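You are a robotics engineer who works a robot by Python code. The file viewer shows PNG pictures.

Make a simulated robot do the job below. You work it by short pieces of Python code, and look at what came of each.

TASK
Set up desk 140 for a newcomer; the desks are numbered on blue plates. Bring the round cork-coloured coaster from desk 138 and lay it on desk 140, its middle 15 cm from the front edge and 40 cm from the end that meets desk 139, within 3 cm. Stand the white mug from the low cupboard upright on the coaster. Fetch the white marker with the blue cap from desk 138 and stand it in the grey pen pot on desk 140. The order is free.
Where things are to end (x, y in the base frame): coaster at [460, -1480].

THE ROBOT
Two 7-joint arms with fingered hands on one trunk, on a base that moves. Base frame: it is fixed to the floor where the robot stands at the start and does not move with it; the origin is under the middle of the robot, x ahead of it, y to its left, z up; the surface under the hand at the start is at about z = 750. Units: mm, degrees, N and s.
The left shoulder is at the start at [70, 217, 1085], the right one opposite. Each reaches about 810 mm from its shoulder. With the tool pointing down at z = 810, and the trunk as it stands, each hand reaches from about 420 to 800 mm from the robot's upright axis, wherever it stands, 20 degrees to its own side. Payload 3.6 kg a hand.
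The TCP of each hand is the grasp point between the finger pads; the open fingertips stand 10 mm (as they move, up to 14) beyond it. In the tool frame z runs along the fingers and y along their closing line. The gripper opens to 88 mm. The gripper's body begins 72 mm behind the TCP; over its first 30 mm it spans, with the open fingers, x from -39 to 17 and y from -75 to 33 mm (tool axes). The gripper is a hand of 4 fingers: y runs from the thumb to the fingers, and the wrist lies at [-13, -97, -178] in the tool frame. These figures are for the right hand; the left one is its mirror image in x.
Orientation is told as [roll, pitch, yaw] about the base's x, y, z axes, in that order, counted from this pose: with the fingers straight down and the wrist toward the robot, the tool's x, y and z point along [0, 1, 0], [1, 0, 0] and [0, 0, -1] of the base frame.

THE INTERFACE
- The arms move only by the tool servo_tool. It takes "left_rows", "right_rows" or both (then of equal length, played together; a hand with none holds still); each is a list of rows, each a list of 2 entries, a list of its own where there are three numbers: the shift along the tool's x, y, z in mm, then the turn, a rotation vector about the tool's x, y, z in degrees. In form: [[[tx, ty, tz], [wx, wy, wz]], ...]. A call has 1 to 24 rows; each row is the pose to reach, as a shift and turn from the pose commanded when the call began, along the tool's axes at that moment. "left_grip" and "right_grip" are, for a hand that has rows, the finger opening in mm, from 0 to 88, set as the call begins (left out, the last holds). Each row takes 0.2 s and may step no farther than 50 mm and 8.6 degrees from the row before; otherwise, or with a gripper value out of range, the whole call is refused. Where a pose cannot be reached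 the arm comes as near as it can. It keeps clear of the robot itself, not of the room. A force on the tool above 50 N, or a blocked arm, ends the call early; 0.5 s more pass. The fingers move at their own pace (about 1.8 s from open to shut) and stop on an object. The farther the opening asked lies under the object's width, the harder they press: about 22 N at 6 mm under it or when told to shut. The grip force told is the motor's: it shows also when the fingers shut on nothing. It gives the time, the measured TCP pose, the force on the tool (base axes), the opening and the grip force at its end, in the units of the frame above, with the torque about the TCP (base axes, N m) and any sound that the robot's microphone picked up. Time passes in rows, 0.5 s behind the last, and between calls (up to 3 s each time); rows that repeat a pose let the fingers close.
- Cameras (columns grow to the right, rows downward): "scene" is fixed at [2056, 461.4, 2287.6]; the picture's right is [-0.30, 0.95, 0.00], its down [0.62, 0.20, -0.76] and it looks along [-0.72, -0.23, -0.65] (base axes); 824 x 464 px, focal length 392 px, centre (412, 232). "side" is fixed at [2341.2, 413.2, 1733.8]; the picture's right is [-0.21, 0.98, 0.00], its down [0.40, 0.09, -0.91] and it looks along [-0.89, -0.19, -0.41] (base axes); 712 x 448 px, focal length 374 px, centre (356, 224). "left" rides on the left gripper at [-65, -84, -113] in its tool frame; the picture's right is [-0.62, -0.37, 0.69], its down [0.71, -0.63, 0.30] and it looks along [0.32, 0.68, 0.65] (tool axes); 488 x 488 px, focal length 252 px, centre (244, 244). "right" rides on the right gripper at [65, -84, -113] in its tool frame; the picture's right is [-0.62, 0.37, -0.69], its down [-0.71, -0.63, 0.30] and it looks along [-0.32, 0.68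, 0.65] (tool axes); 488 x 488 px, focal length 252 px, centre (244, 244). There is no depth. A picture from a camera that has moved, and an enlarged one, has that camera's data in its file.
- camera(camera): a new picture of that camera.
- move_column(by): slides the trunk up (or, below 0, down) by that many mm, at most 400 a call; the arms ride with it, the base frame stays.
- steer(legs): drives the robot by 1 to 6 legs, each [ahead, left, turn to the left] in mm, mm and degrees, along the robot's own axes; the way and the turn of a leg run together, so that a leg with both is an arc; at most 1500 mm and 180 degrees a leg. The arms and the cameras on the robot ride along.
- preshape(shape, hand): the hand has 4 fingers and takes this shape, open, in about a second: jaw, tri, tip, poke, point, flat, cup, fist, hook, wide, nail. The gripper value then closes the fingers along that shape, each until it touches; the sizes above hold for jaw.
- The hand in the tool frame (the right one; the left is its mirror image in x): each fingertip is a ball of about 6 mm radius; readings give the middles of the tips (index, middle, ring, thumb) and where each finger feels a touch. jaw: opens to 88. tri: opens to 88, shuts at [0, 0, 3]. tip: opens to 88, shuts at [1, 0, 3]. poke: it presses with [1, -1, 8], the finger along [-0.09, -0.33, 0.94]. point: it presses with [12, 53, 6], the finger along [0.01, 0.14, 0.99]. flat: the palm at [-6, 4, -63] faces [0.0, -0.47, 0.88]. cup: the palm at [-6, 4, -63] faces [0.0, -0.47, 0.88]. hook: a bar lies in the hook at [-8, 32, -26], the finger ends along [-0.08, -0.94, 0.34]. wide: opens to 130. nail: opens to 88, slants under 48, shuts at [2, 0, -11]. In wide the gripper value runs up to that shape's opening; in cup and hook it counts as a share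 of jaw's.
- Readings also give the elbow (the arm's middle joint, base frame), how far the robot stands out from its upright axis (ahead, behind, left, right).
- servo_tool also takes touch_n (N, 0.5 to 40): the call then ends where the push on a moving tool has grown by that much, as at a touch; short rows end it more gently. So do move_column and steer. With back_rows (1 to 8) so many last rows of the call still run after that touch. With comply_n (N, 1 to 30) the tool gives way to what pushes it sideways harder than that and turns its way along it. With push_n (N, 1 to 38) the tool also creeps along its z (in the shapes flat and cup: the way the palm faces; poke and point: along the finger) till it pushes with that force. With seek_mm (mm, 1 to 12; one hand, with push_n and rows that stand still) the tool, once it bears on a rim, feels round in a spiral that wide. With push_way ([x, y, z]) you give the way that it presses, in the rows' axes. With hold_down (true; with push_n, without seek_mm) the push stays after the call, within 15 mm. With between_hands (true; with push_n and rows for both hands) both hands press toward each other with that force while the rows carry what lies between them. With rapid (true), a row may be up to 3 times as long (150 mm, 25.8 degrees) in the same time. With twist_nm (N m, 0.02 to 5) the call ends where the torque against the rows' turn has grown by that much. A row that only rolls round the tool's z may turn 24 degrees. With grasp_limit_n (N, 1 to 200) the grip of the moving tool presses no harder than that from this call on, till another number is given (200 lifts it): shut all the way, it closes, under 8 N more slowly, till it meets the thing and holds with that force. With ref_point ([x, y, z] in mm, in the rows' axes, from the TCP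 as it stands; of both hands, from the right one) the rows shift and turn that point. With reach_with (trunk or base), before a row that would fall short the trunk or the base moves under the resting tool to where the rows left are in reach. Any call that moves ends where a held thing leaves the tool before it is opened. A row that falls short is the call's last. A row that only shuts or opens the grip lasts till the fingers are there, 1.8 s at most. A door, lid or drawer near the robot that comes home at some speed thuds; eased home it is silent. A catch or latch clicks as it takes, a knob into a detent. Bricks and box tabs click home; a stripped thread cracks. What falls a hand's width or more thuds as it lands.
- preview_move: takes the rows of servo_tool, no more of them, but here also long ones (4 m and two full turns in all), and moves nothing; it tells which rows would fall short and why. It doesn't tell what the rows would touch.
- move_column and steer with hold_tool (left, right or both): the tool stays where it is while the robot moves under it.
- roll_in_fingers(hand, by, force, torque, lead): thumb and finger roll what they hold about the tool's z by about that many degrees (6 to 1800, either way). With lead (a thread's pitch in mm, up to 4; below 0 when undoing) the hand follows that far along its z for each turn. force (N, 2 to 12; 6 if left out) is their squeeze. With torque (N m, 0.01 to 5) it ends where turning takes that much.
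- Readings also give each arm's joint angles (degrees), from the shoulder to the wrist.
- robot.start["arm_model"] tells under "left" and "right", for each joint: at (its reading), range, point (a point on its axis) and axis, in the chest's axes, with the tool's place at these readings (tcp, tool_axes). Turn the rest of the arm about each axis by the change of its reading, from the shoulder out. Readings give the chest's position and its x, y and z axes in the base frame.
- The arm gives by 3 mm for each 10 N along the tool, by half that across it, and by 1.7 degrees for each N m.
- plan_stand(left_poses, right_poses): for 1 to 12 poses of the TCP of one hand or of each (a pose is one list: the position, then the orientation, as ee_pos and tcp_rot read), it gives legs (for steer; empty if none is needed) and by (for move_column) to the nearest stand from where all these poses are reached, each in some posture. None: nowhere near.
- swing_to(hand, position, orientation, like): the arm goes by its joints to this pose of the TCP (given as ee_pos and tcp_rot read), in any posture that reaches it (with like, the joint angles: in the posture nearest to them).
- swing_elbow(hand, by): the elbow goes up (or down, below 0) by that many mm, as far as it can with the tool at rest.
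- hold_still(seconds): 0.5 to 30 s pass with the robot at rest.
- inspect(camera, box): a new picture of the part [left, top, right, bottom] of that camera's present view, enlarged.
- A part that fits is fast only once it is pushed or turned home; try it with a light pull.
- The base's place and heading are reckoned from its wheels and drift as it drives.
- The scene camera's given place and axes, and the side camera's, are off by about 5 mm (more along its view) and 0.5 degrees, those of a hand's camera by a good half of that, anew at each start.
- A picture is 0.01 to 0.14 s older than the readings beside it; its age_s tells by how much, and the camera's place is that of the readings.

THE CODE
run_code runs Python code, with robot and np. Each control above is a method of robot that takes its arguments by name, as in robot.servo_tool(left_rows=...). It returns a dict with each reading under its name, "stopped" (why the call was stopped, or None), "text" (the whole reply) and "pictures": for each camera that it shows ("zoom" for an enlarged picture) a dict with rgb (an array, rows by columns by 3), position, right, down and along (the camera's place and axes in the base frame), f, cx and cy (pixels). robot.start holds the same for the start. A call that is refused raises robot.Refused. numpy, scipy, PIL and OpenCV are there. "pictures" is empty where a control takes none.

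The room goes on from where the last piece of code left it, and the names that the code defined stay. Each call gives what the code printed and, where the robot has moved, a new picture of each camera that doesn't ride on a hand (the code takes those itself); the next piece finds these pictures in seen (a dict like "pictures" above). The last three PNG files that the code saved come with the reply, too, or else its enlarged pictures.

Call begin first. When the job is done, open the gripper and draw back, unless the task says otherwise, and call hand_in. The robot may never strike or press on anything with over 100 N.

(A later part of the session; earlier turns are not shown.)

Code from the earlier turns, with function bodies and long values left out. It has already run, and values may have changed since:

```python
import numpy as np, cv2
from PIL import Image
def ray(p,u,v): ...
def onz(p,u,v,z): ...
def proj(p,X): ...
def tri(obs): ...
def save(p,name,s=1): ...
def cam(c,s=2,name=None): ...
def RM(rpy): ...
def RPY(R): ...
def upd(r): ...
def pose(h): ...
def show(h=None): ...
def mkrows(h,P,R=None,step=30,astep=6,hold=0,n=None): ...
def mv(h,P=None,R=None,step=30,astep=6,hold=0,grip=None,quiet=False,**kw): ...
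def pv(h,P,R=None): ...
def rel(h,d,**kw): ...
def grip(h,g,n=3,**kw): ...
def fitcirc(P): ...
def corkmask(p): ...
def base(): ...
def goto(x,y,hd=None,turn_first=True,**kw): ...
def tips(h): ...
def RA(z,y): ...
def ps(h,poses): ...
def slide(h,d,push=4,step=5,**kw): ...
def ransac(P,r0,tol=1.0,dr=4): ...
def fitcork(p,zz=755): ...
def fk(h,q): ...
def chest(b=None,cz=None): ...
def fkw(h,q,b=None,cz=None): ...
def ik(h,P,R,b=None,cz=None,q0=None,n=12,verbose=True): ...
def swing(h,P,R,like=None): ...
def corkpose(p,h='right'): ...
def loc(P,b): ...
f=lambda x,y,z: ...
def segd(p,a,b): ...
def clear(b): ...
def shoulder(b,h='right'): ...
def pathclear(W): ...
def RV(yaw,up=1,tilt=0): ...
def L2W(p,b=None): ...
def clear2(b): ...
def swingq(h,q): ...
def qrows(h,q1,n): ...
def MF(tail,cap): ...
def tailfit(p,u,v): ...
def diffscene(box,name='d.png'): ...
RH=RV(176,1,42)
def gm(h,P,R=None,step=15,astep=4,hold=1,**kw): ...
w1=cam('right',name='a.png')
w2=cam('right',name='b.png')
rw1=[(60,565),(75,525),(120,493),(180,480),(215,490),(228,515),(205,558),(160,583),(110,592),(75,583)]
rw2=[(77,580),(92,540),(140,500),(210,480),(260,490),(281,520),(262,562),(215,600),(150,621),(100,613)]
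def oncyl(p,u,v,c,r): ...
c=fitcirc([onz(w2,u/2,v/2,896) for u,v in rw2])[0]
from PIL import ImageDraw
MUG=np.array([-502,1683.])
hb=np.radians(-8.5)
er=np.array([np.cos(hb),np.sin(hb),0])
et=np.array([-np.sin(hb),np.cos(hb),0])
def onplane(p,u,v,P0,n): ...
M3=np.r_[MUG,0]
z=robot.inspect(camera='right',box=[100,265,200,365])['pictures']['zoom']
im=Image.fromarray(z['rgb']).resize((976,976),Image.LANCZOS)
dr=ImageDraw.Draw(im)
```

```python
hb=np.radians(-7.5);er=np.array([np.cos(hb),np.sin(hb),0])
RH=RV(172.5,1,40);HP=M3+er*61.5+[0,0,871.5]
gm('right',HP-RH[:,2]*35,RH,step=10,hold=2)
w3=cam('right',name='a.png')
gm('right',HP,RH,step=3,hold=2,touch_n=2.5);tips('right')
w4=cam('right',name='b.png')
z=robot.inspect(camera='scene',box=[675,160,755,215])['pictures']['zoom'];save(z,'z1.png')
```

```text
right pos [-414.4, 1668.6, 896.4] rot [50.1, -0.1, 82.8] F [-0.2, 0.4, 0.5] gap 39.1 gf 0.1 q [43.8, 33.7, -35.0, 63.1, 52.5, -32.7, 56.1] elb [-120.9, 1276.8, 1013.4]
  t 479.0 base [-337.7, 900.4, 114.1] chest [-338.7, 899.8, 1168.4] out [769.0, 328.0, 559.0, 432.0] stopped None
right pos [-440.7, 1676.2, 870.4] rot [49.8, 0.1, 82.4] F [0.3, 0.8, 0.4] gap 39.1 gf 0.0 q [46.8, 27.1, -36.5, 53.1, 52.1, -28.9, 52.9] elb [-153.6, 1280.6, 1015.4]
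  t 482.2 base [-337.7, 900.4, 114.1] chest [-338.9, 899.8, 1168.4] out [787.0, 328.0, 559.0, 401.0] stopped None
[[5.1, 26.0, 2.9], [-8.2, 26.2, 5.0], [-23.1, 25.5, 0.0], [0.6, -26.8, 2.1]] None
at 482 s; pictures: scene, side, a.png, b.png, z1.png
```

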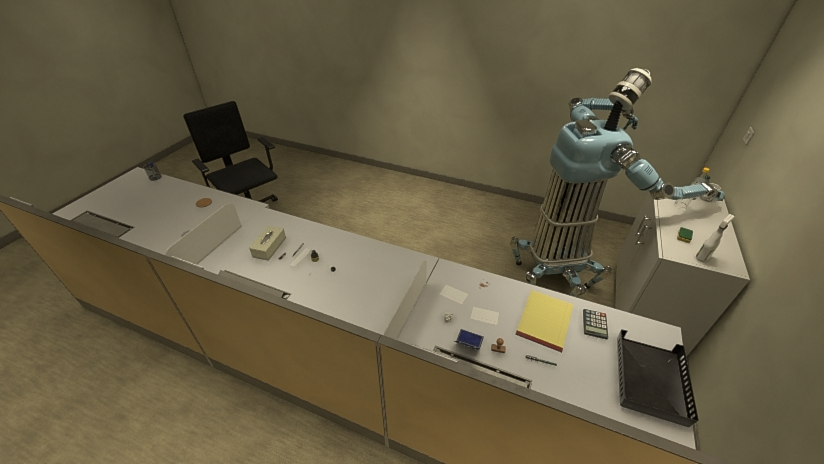

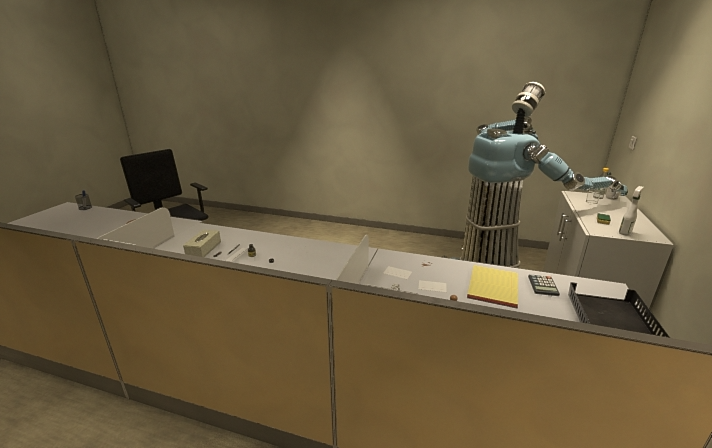

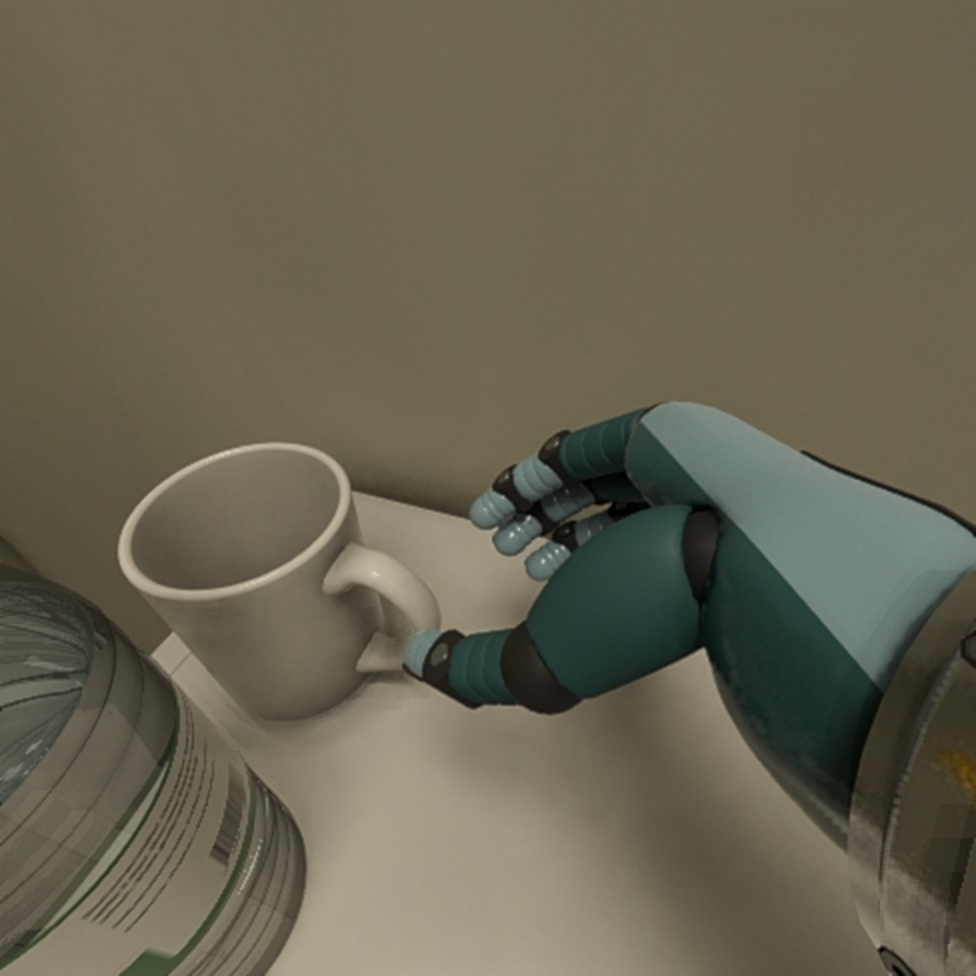

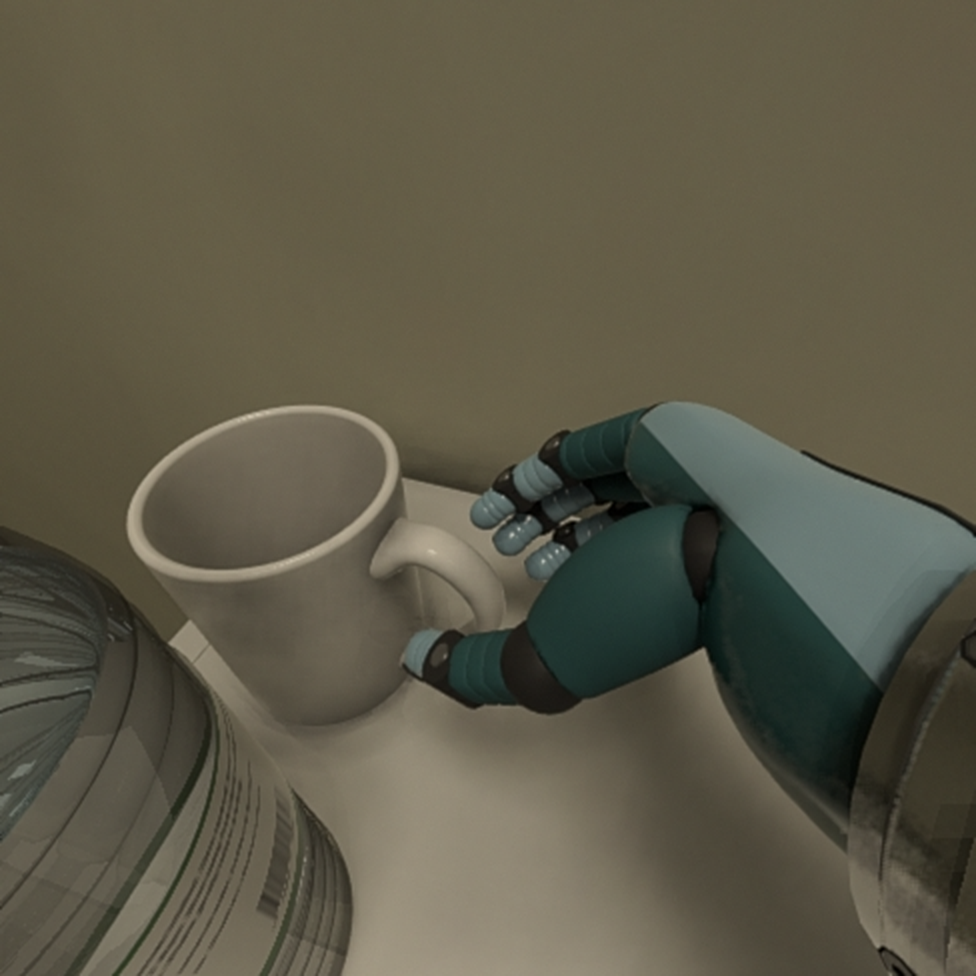

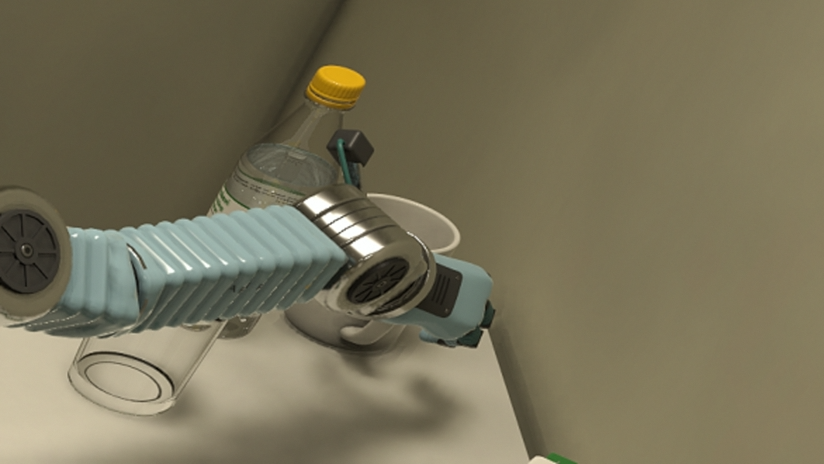

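```python
grip('right',22,n=3)
grip('right',0,n=6,grasp_limit_n=12);tips('right')
w3=cam('right',name='a.png')
gm('right',HP+[30,1,0],RH,step=3,hold=2,touch_n=8);tips('right')
w4=cam('right',name='b.png')
```

```text
right pos [-440.6, 1676.1, 870.1] rot [49.8, 0.2, 82.4] F [-0.2, 0.2, -0.1] gap 21.0 gf 0.0 q [46.8, 27.1, -36.5, 53.1, 52.0, -28.9, 52.9] elb [-152.6, 1279.4, 1012.0]
  t 483.7 base [-337.7, 900.4, 114.1] chest [-338.9, 899.8, 1168.4] out [783.0, 328.0, 560.0, 401.0] stopped None
right pos [-440.7, 1675.8, 870.5] rot [49.7, 0.1, 82.4] F [-0.8, 0.5, 0.0] gap 7.3 gf 11.3 q [46.7, 27.2, -36.5, 53.6, 51.4, -29.1, 53.5] elb [-154.0, 1280.2, 1011.4]
  t 486.1 base [-337.7, 900.4, 114.1] chest [-338.9, 900.3, 1168.4] out [779.0, 328.0, 559.0, 402.0] stopped None
[[4.8, 7.9, 2.2], [-8.7, 9.7, 3.1], [-22.6, 5.3, 1.5], [1.0, -9.8, 2.7]] [[6.2, 6.1, -1.0], [-9.0, 6.4, 2.0], [-19.9, 5.1, 6.7], [1.2, -7.3, -2.5]]
right pos [-411.2, 1676.4, 870.4] rot [49.9, 0.1, 82.4] F [0.2, -0.9, 0.4] gap 7.4 gf 12.2 q [43.8, 31.5, -34.8, 57.3, 55.9, -29.6, 50.5] elb [-128.5, 1276.5, 1011.4]
  t 488.8 base [-337.7, 900.4, 114.1] chest [-338.9, 900.0, 1168.4] out [766.0, 328.0, 559.0, 422.0] stopped None
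[[5.3, 7.7, 3.0], [-8.7, 9.7, 3.1], [-23.0, 5.3, 0.2], [-0.5, -8.9, 1.9]] [[6.7, 5.9, -1.1], [-9.2, 6.3, 2.0], [-19.3, 3.7, 5.6], [0.1, -8.2, -3.6]]
at 489 s; pictures: scene, side, a.png, b.png
```

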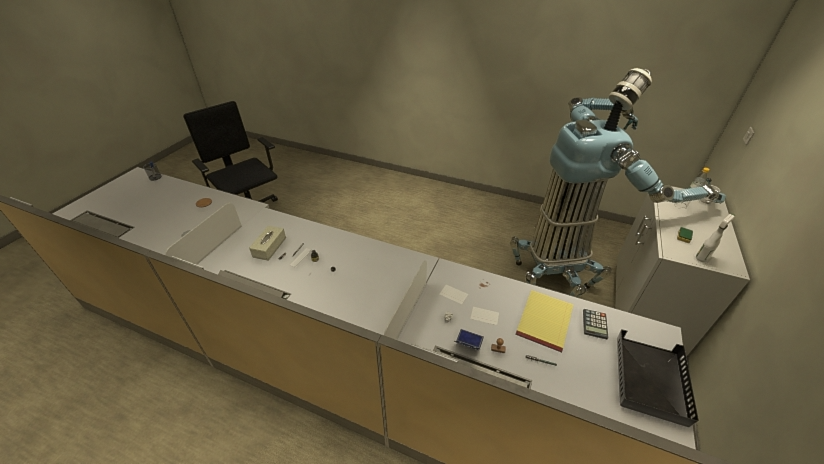

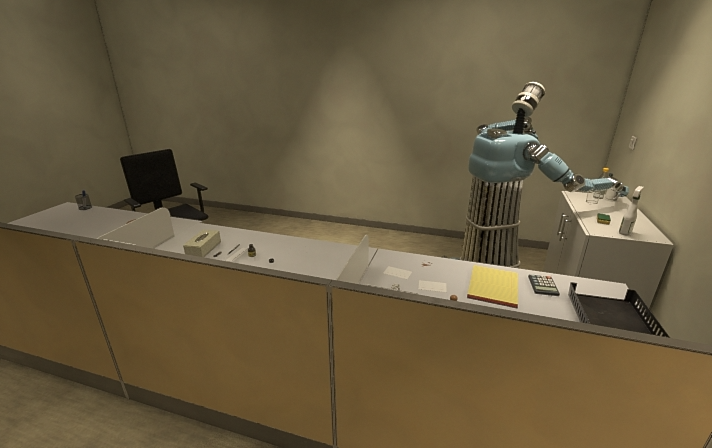

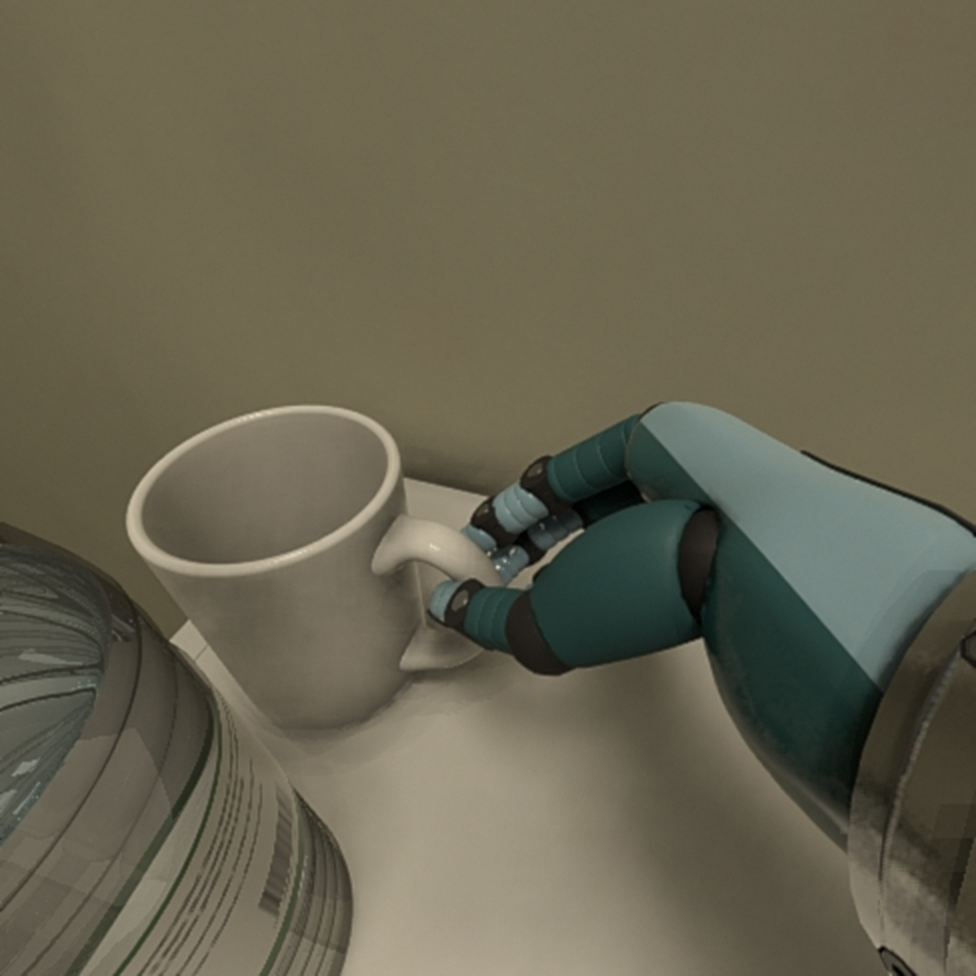

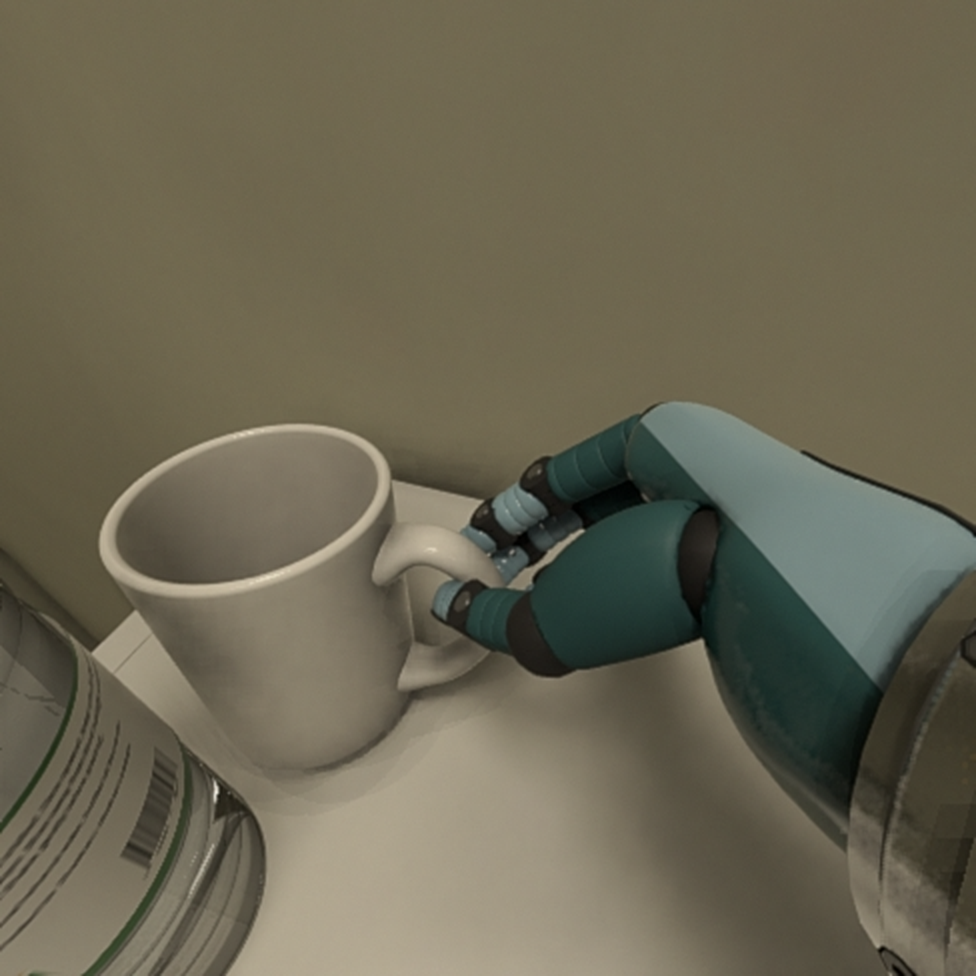

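```python
gm('right',[-350,1676,870.5],RH,step=4,hold=1,touch_n=8);tips('right')
gm('right',[-255,1655,870.5],RH,step=4,hold=2,touch_n=8);tips('right')
w3=cam('right',name='a.png')
grip('right',40,n=5)
gm('right',pose('right')[0]-RH[:,2]*50,RH,step=6)
gm('right',[-250,1620,990],RH,step=10)
w4=cam('right',name='b.png')
```

```text
right pos [-350.1, 1675.6, 869.9] rot [49.9, 0.1, 82.4] F [0.4, 0.2, -0.7] gap 6.6 gf 12.3 q [39.8, 39.6, -33.3, 61.3, 66.9, -29.6, 43.1] elb [-85.4, 1268.1, 1011.4]
  t 492.6 base [-337.7, 900.4, 114.1] chest [-340.1, 899.3, 1167.7] out [740.0, 328.0, 559.0, 457.0] stopped None
[[5.3, 6.2, 2.5], [-8.4, 8.4, 2.0], [-23.0, 3.2, -1.4], [2.1, -8.1, 0.8]] [[5.1, 4.7, -2.1], [-7.9, 3.4, 1.3], [-18.7, 2.4, 4.8], [1.1, -8.6, -5.9]]
right pos [-256.2, 1655.2, 871.0] rot [50.2, -0.2, 82.4] F [-0.9, 0.0, -0.8] gap 6.8 gf 12.3 q [27.3, 52.3, -26.2, 69.7, 84.0, -28.8, 31.4] elb [-20.5, 1235.7, 1019.8]
  t 498.7 base [-337.7, 900.4, 114.1] chest [-339.8, 899.1, 1169.2] out [682.0, 328.0, 559.0, 517.0] stopped None
[[4.9, 5.0, 1.5], [-8.4, 8.4, 2.0], [-23.0, 3.2, -1.4], [1.0, -6.9, 1.9]] [[6.4, 3.3, -2.2], [-8.9, 4.5, 0.7], [-20.6, 2.8, 4.2], [-0.3, -7.0, -6.5]]
right pos [-256.1, 1654.7, 870.7] rot [50.5, 0.0, 82.5] F [-0.2, 0.2, 0.1] gap 40.2 gf 0.0 q [27.3, 52.1, -26.1, 69.5, 84.3, -28.9, 31.0] elb [-20.5, 1235.7, 1019.8]
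  t 501.7 base [-337.7, 900.4, 114.1] chest [-339.7, 898.6, 1169.2] out [690.0, 328.0, 560.0, 517.0] stopped None
right pos [-216.3, 1648.6, 902.1] rot [49.7, 0.1, 82.5] F [-0.2, -1.0, 0.0] gap 40.2 gf 0.0 q [23.3, 59.0, -21.7, 73.9, 89.2, -32.0, 30.3] elb [3.0, 1224.5, 1040.0]
  t 503.9 base [-337.7, 900.4, 114.1] chest [-339.8, 898.2, 1169.1] out [668.0, 328.0, 559.0, 547.0] stopped None
right pos [-250.7, 1618.8, 990.6] rot [49.6, 0.2, 82.5] F [-1.1, 0.9, -1.0] gap 40.2 gf 0.0 q [23.9, 68.6, -21.0, 91.4, 77.3, -36.2, 55.2] elb [33.2, 1221.0, 1078.9]
  t 506.2 base [-337.7, 900.4, 114.1] chest [-340.0, 898.0, 1169.1] out [656.0, 328.0, 560.0, 537.0] stopped None
at 506 s; pictures: scene, side, a.png, b.png
```

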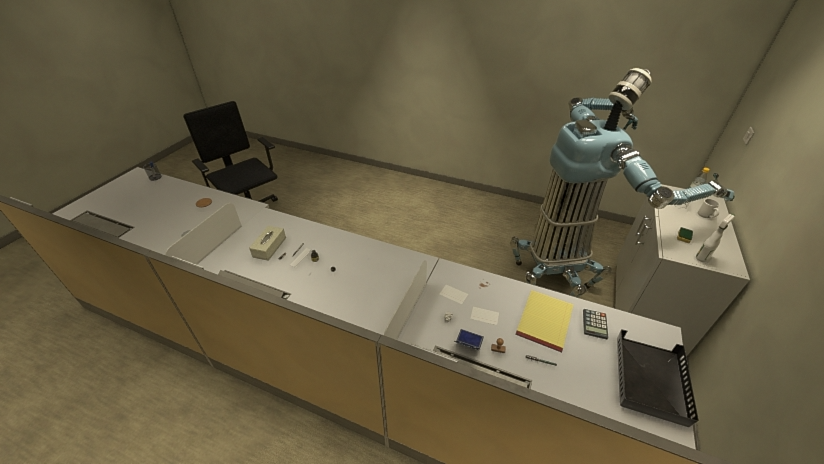

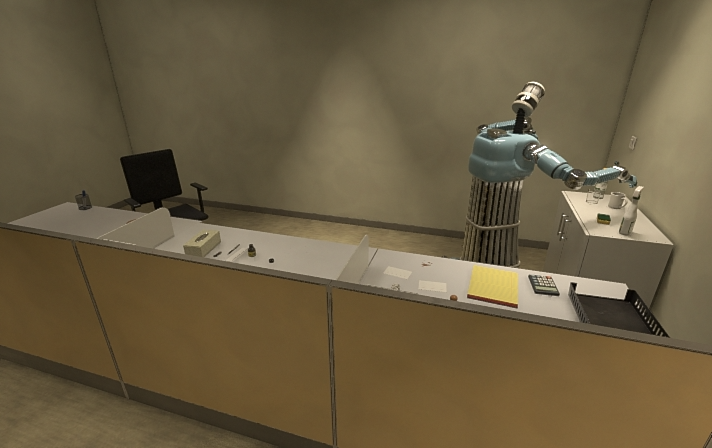

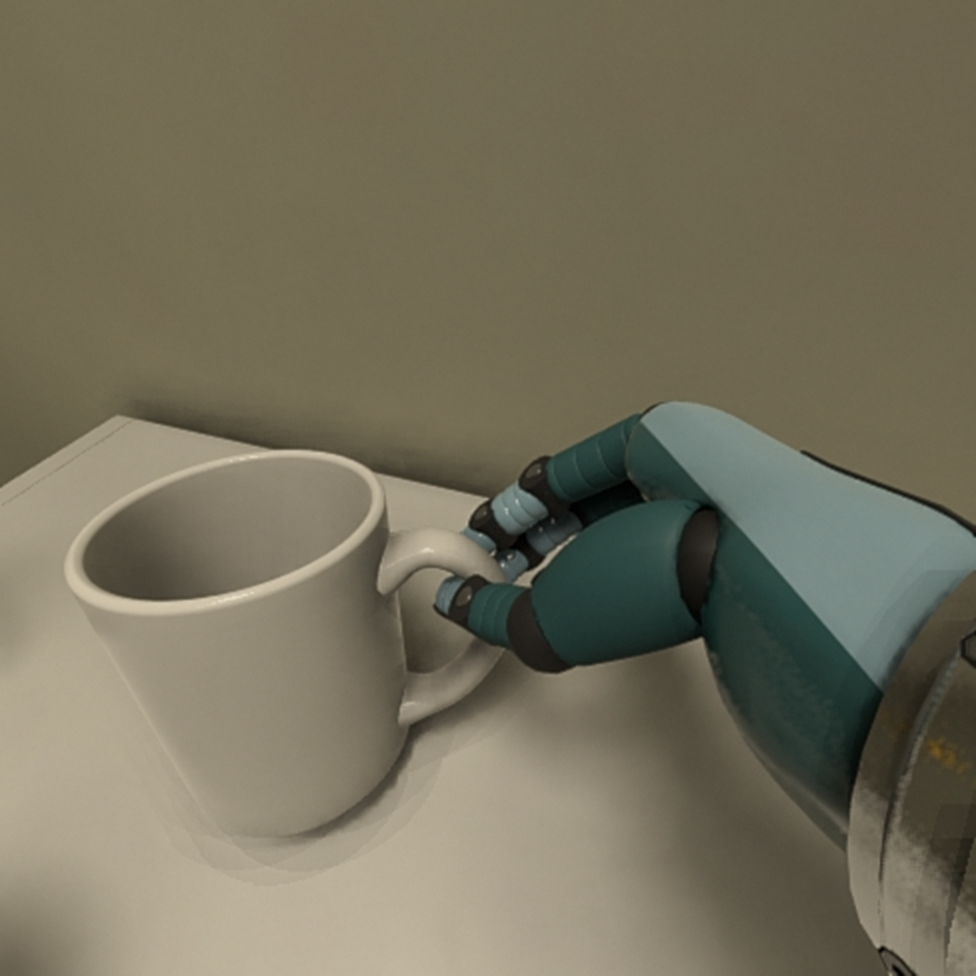

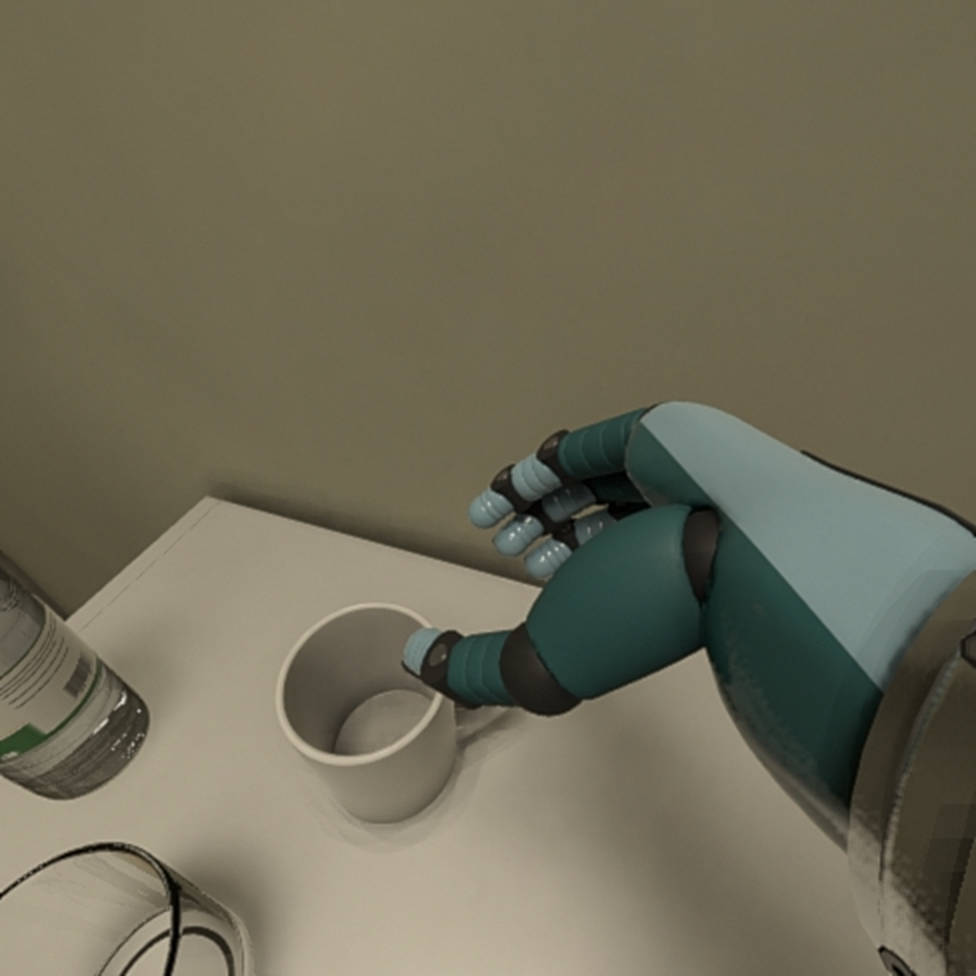

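```python
rw=[(276,705),(290,655),(325,617),(365,604),(405,612),(438,715),(395,755),(345,767),(300,750)]
for zz in [890,896]:print(zz,fitcirc([onz(w4,u/2,v/2,zz) for u,v in rw]))
print('bottom',fitcirc([onz(w4,u/2,v/2,803) for u,v in [(350,815),(385,823),(420,810),(445,785),(456,755)]]))
MUG=fitcirc([onz(w4,u/2,v/2,896) for u,v in rw])[0]
RT=RM([0,0,110])
gm('right',np.r_[MUG,990]+[10,-15,0],RT,step=15,astep=4)
upd(robot.preshape(shape='wide',hand='right'));grip('right',100,n=3,grasp_limit_n=200);tips('right')
gm('right',np.r_[MUG,950],RT,step=10)
w5=cam('right',name='a.png')
z=robot.inspect(camera='side',box=[575,140,665,225])['pictures']['zoom'];save(z,'z1.png',1.3)
```

```text
890 (array([-307.5, 1627.7]), np.float64(39.87418868051382), np.float64(1.0171718031751527))
896 (array([-305.1, 1625.1]), np.float64(38.79892965997079), np.float64(0.9897424511792613))
bottom (array([-308.6, 1628.7]), np.float64(38.996346783768786), np.float64(0.13536232432273546))
right pos [-296.5, 1611.2, 991.8] rot [0.4, -0.1, 110.1] F [1.3, -0.3, -0.2] gap 40.2 gf 0.0 q [55.6, 53.1, -41.7, 86.1, 52.5, -73.0, 25.4] elb [-46.8, 1285.6, 1082.9]
  t 509.6 base [-337.7, 900.4, 114.1] chest [-340.2, 898.4, 1169.1] out [686.0, 328.0, 560.0, 501.0] stopped None
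right pos [-296.0, 1611.1, 991.6] rot [0.4, -0.2, 110.1] F [-0.1, -0.1, -0.5] gap 98.8 gf 0.1 q [55.6, 53.1, -41.6, 86.1, 52.6, -73.0, 25.4] elb [-46.8, 1285.6, 1082.9]
  t 512.3 base [-337.7, 900.4, 114.1] chest [-339.9, 898.3, 1169.1] out [699.0, 328.0, 560.0, 501.0] stopped None
[[4.8, 54.6, -1.0], [-10.5, 56.5, -0.4], [-22.6, 55.1, -3.0], [0.6, -56.4, -2.0]] None
right pos [-303.6, 1625.6, 947.6] rot [0.0, -0.1, 110.2] F [0.3, 0.2, -0.1] gap 99.5 gf 0.0 q [53.7, 49.6, -43.4, 80.6, 49.6, -68.0, 24.3] elb [-59.0, 1288.1, 1073.8]
  t 513.7 base [-337.7, 900.4, 114.1] chest [-339.9, 898.4, 1169.1] out [715.0, 328.0, 560.0, 490.0] stopped None
at 514 s; pictures: scene, side, a.png, z1.png
```

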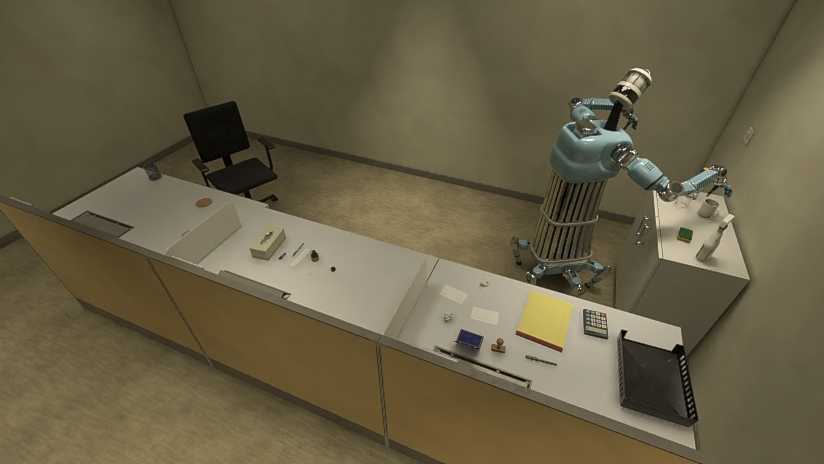

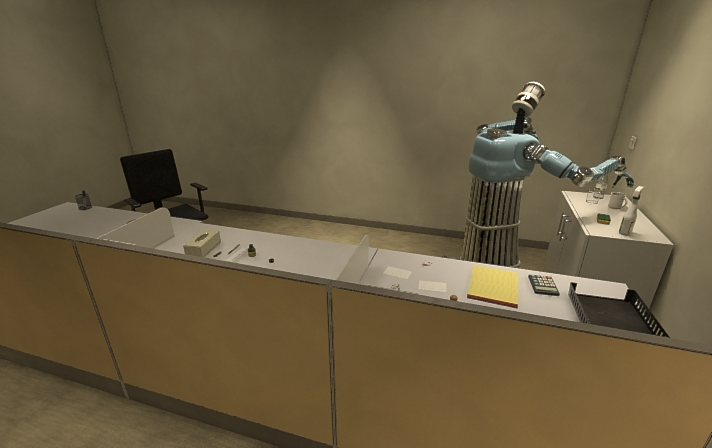

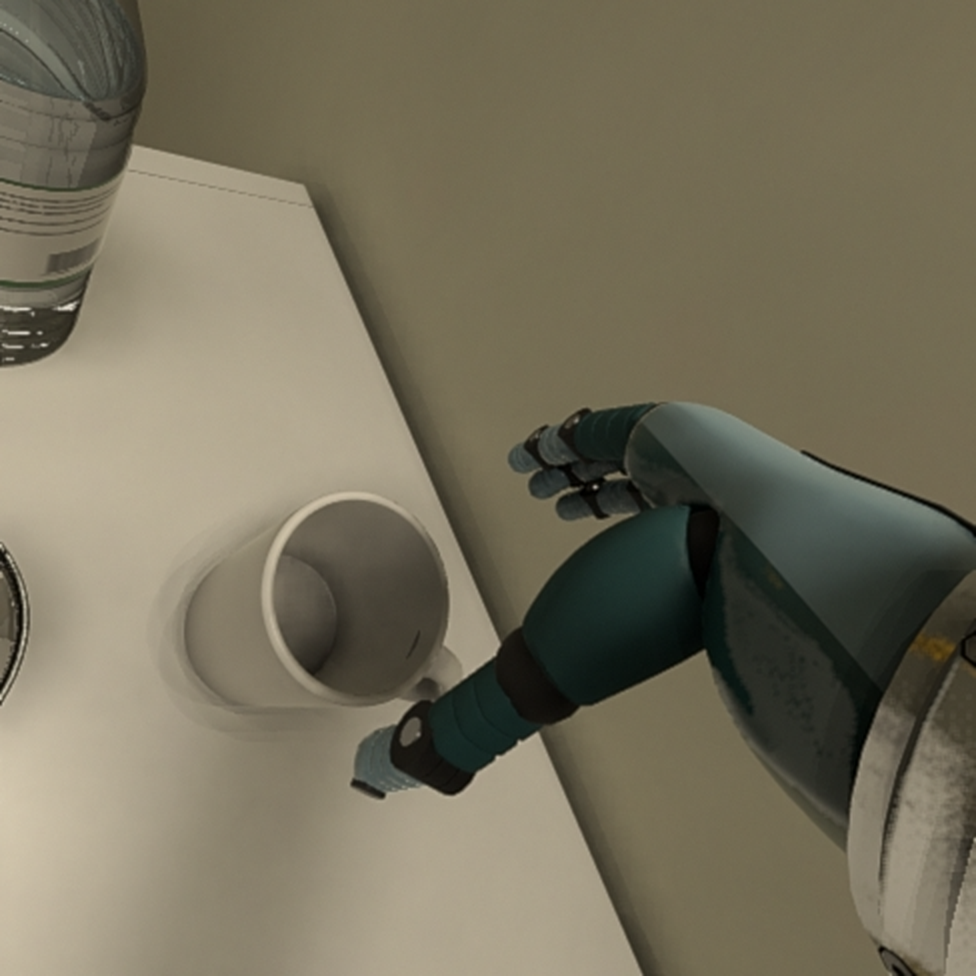

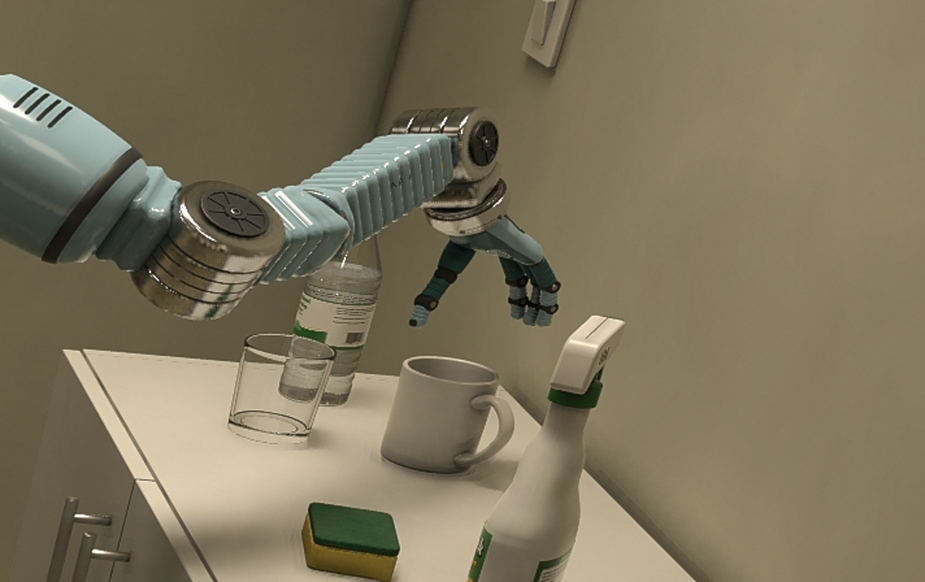

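```python
rw=[(261,600),(272,548),(305,507),(355,492),(405,508),(440,555),(450,610),(440,655),(400,697),(350,705),(300,685),(272,645)]
for zz in [890,896]:print(zz,fitcirc([onz(w5,u/2,v/2,zz) for u,v in rw]))
print('bottom',fitcirc([onz(w5,u/2,v/2,803) for u,v in [(190,600),(184,630),(192,665),(215,695),(240,707)]]))
MUG=fitcirc([onz(w5,u/2,v/2,894) for u,v in rw])[0]
RT=RM([0,8,110]);G=np.r_[MUG,871]+RT[:,0]*3
gm('right',G+[0,0,45],RT,step=8,astep=2,hold=2)
gm('right',G,RT,step=3,hold=2,touch_n=2.5);tips('right')
w6=cam('right',name='a.png')
z=robot.inspect(camera='side',box=[595,165,650,215])['pictures']['zoom'];save(z,'z1.png',1.3)
```

```text
890 (array([-306.6, 1631.8]), np.float64(40.6929962266444), np.float64(0.32459967657613203))
896 (array([-307.7, 1628. ]), np.float64(39.259302877484004), np.float64(0.31316339906904117))
bottom (array([-306.5, 1632.4]), np.float64(40.63408003114444), np.float64(0.10763896826038312))
right pos [-312.0, 1629.4, 918.6] rot [0.0, 8.1, 109.8] F [-0.4, 0.8, -0.6] gap 99.5 gf 0.1 q [57.6, 42.4, -45.7, 68.5, 50.7, -72.0, 19.7] elb [-95.9, 1301.8, 1069.2]
  t 515.2 base [-337.7, 900.4, 114.1] chest [-339.6, 898.2, 1169.1] out [726.0, 328.0, 559.0, 464.0] stopped None
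right pos [-308.3, 1626.0, 871.6] rot [0.0, 8.0, 109.7] F [0.0, 0.9, 0.4] gap 99.5 gf 0.1 q [54.6, 42.6, -48.7, 66.8, 51.0, -65.8, 20.4] elb [-93.1, 1294.8, 1056.7]
  t 519.0 base [-337.7, 900.4, 114.1] chest [-339.5, 900.3, 1166.6] out [723.0, 328.0, 560.0, 464.0] stopped None
[[4.8, 54.6, -1.0], [-10.5, 56.5, -0.4], [-22.6, 55.1, -3.0], [0.6, -56.4, -2.0]] None
at 519 s; pictures: scene, side, a.png, z1.png
```

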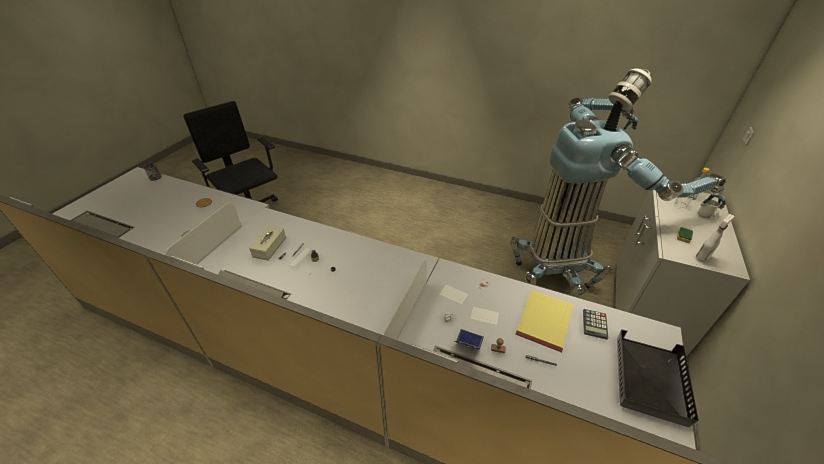

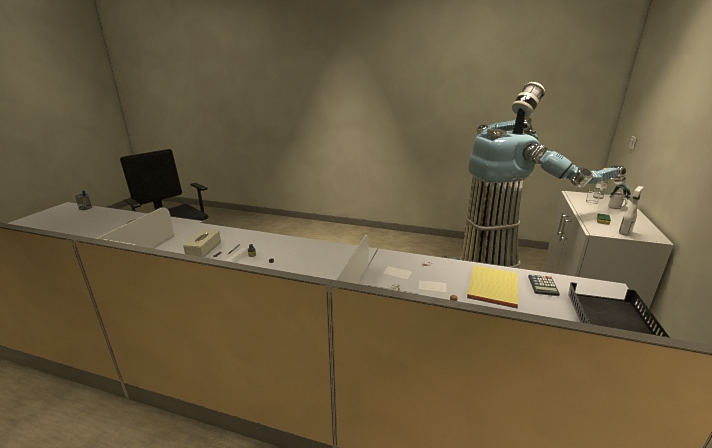

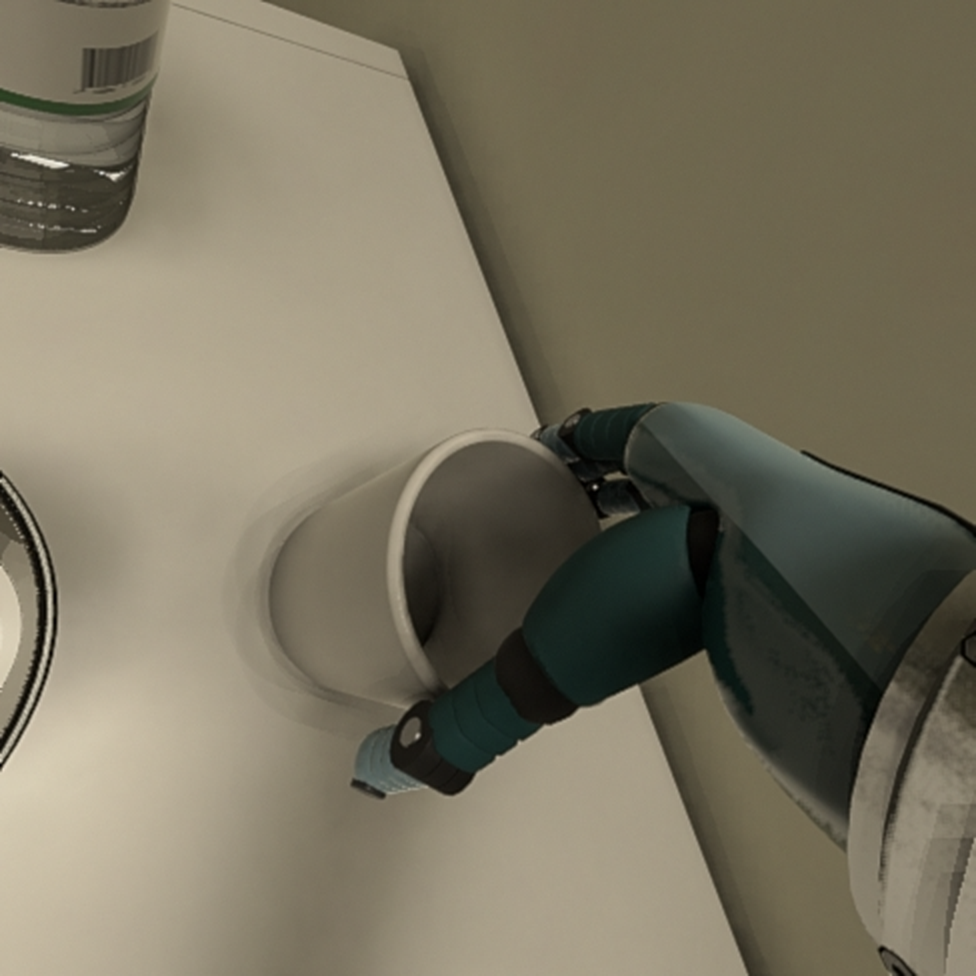

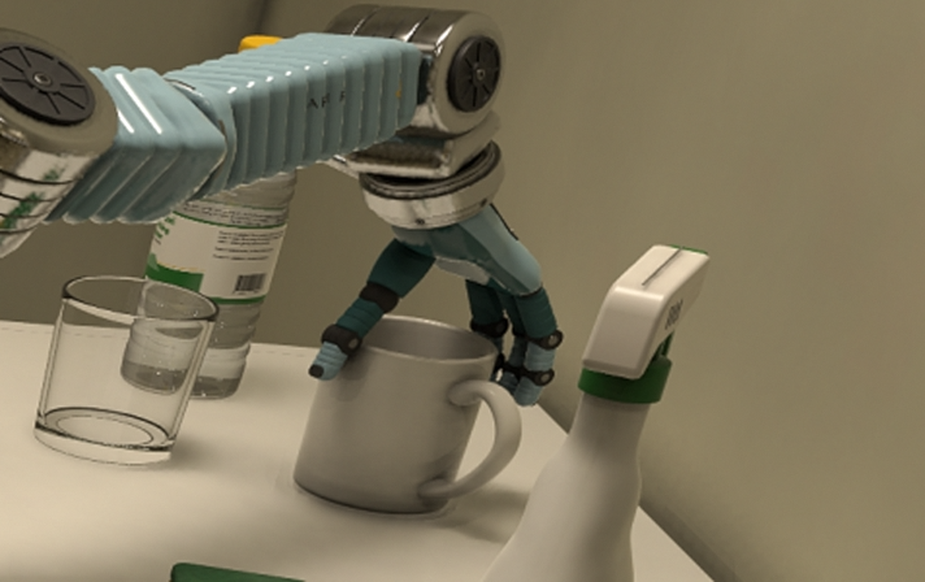

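```python
grip('right',88,n=3);tips('right')
grip('right',40,n=8,grasp_limit_n=16);tips('right')
w7=cam('right',name='a.png')
z=robot.inspect(camera='side',box=[595,165,650,215])['pictures']['zoom'];save(z,'z1.png',1.3)
```

```text
right pos [-309.2, 1626.7, 871.2] rot [-0.1, 8.0, 110.3] F [0.6, 0.6, 2.2] gap 91.9 gf 4.9 q [54.7, 42.6, -48.6, 66.6, 51.3, -65.7, 19.8] elb [-92.4, 1298.6, 1058.8]
  t 520.2 base [-337.7, 900.4, 114.1] chest [-339.6, 900.0, 1166.6] out [721.0, 328.0, 560.0, 464.0] stopped None
[[5.2, 52.2, 0.9], [-9.5, 51.7, 2.1], [-22.9, 49.1, 0.2], [0.3, -53.1, 0.1]] [[5.8, 33.7, -27.9], None, None, [1.0, -43.9, -16.3]]
right pos [-309.2, 1626.7, 871.2] rot [-0.1, 8.0, 110.3] F [-1.3, 0.3, 2.8] gap 91.9 gf 5.5 q [54.7, 42.6, -48.6, 66.7, 51.3, -65.7, 19.8] elb [-92.7, 1292.9, 1058.4]
  t 522.0 base [-337.7, 900.4, 114.1] chest [-339.5, 900.0, 1166.6] out [721.0, 328.0, 560.0, 464.0] stopped None
[[5.2, 52.2, 0.9], [-9.5, 51.7, 2.1], [-22.9, 49.1, 0.2], [0.3, -53.1, 0.1]] [[6.7, 33.6, -28.1], None, None, [0.5, -43.2, -17.3]]
at 522 s; pictures: scene, side, a.png, z1.png
```

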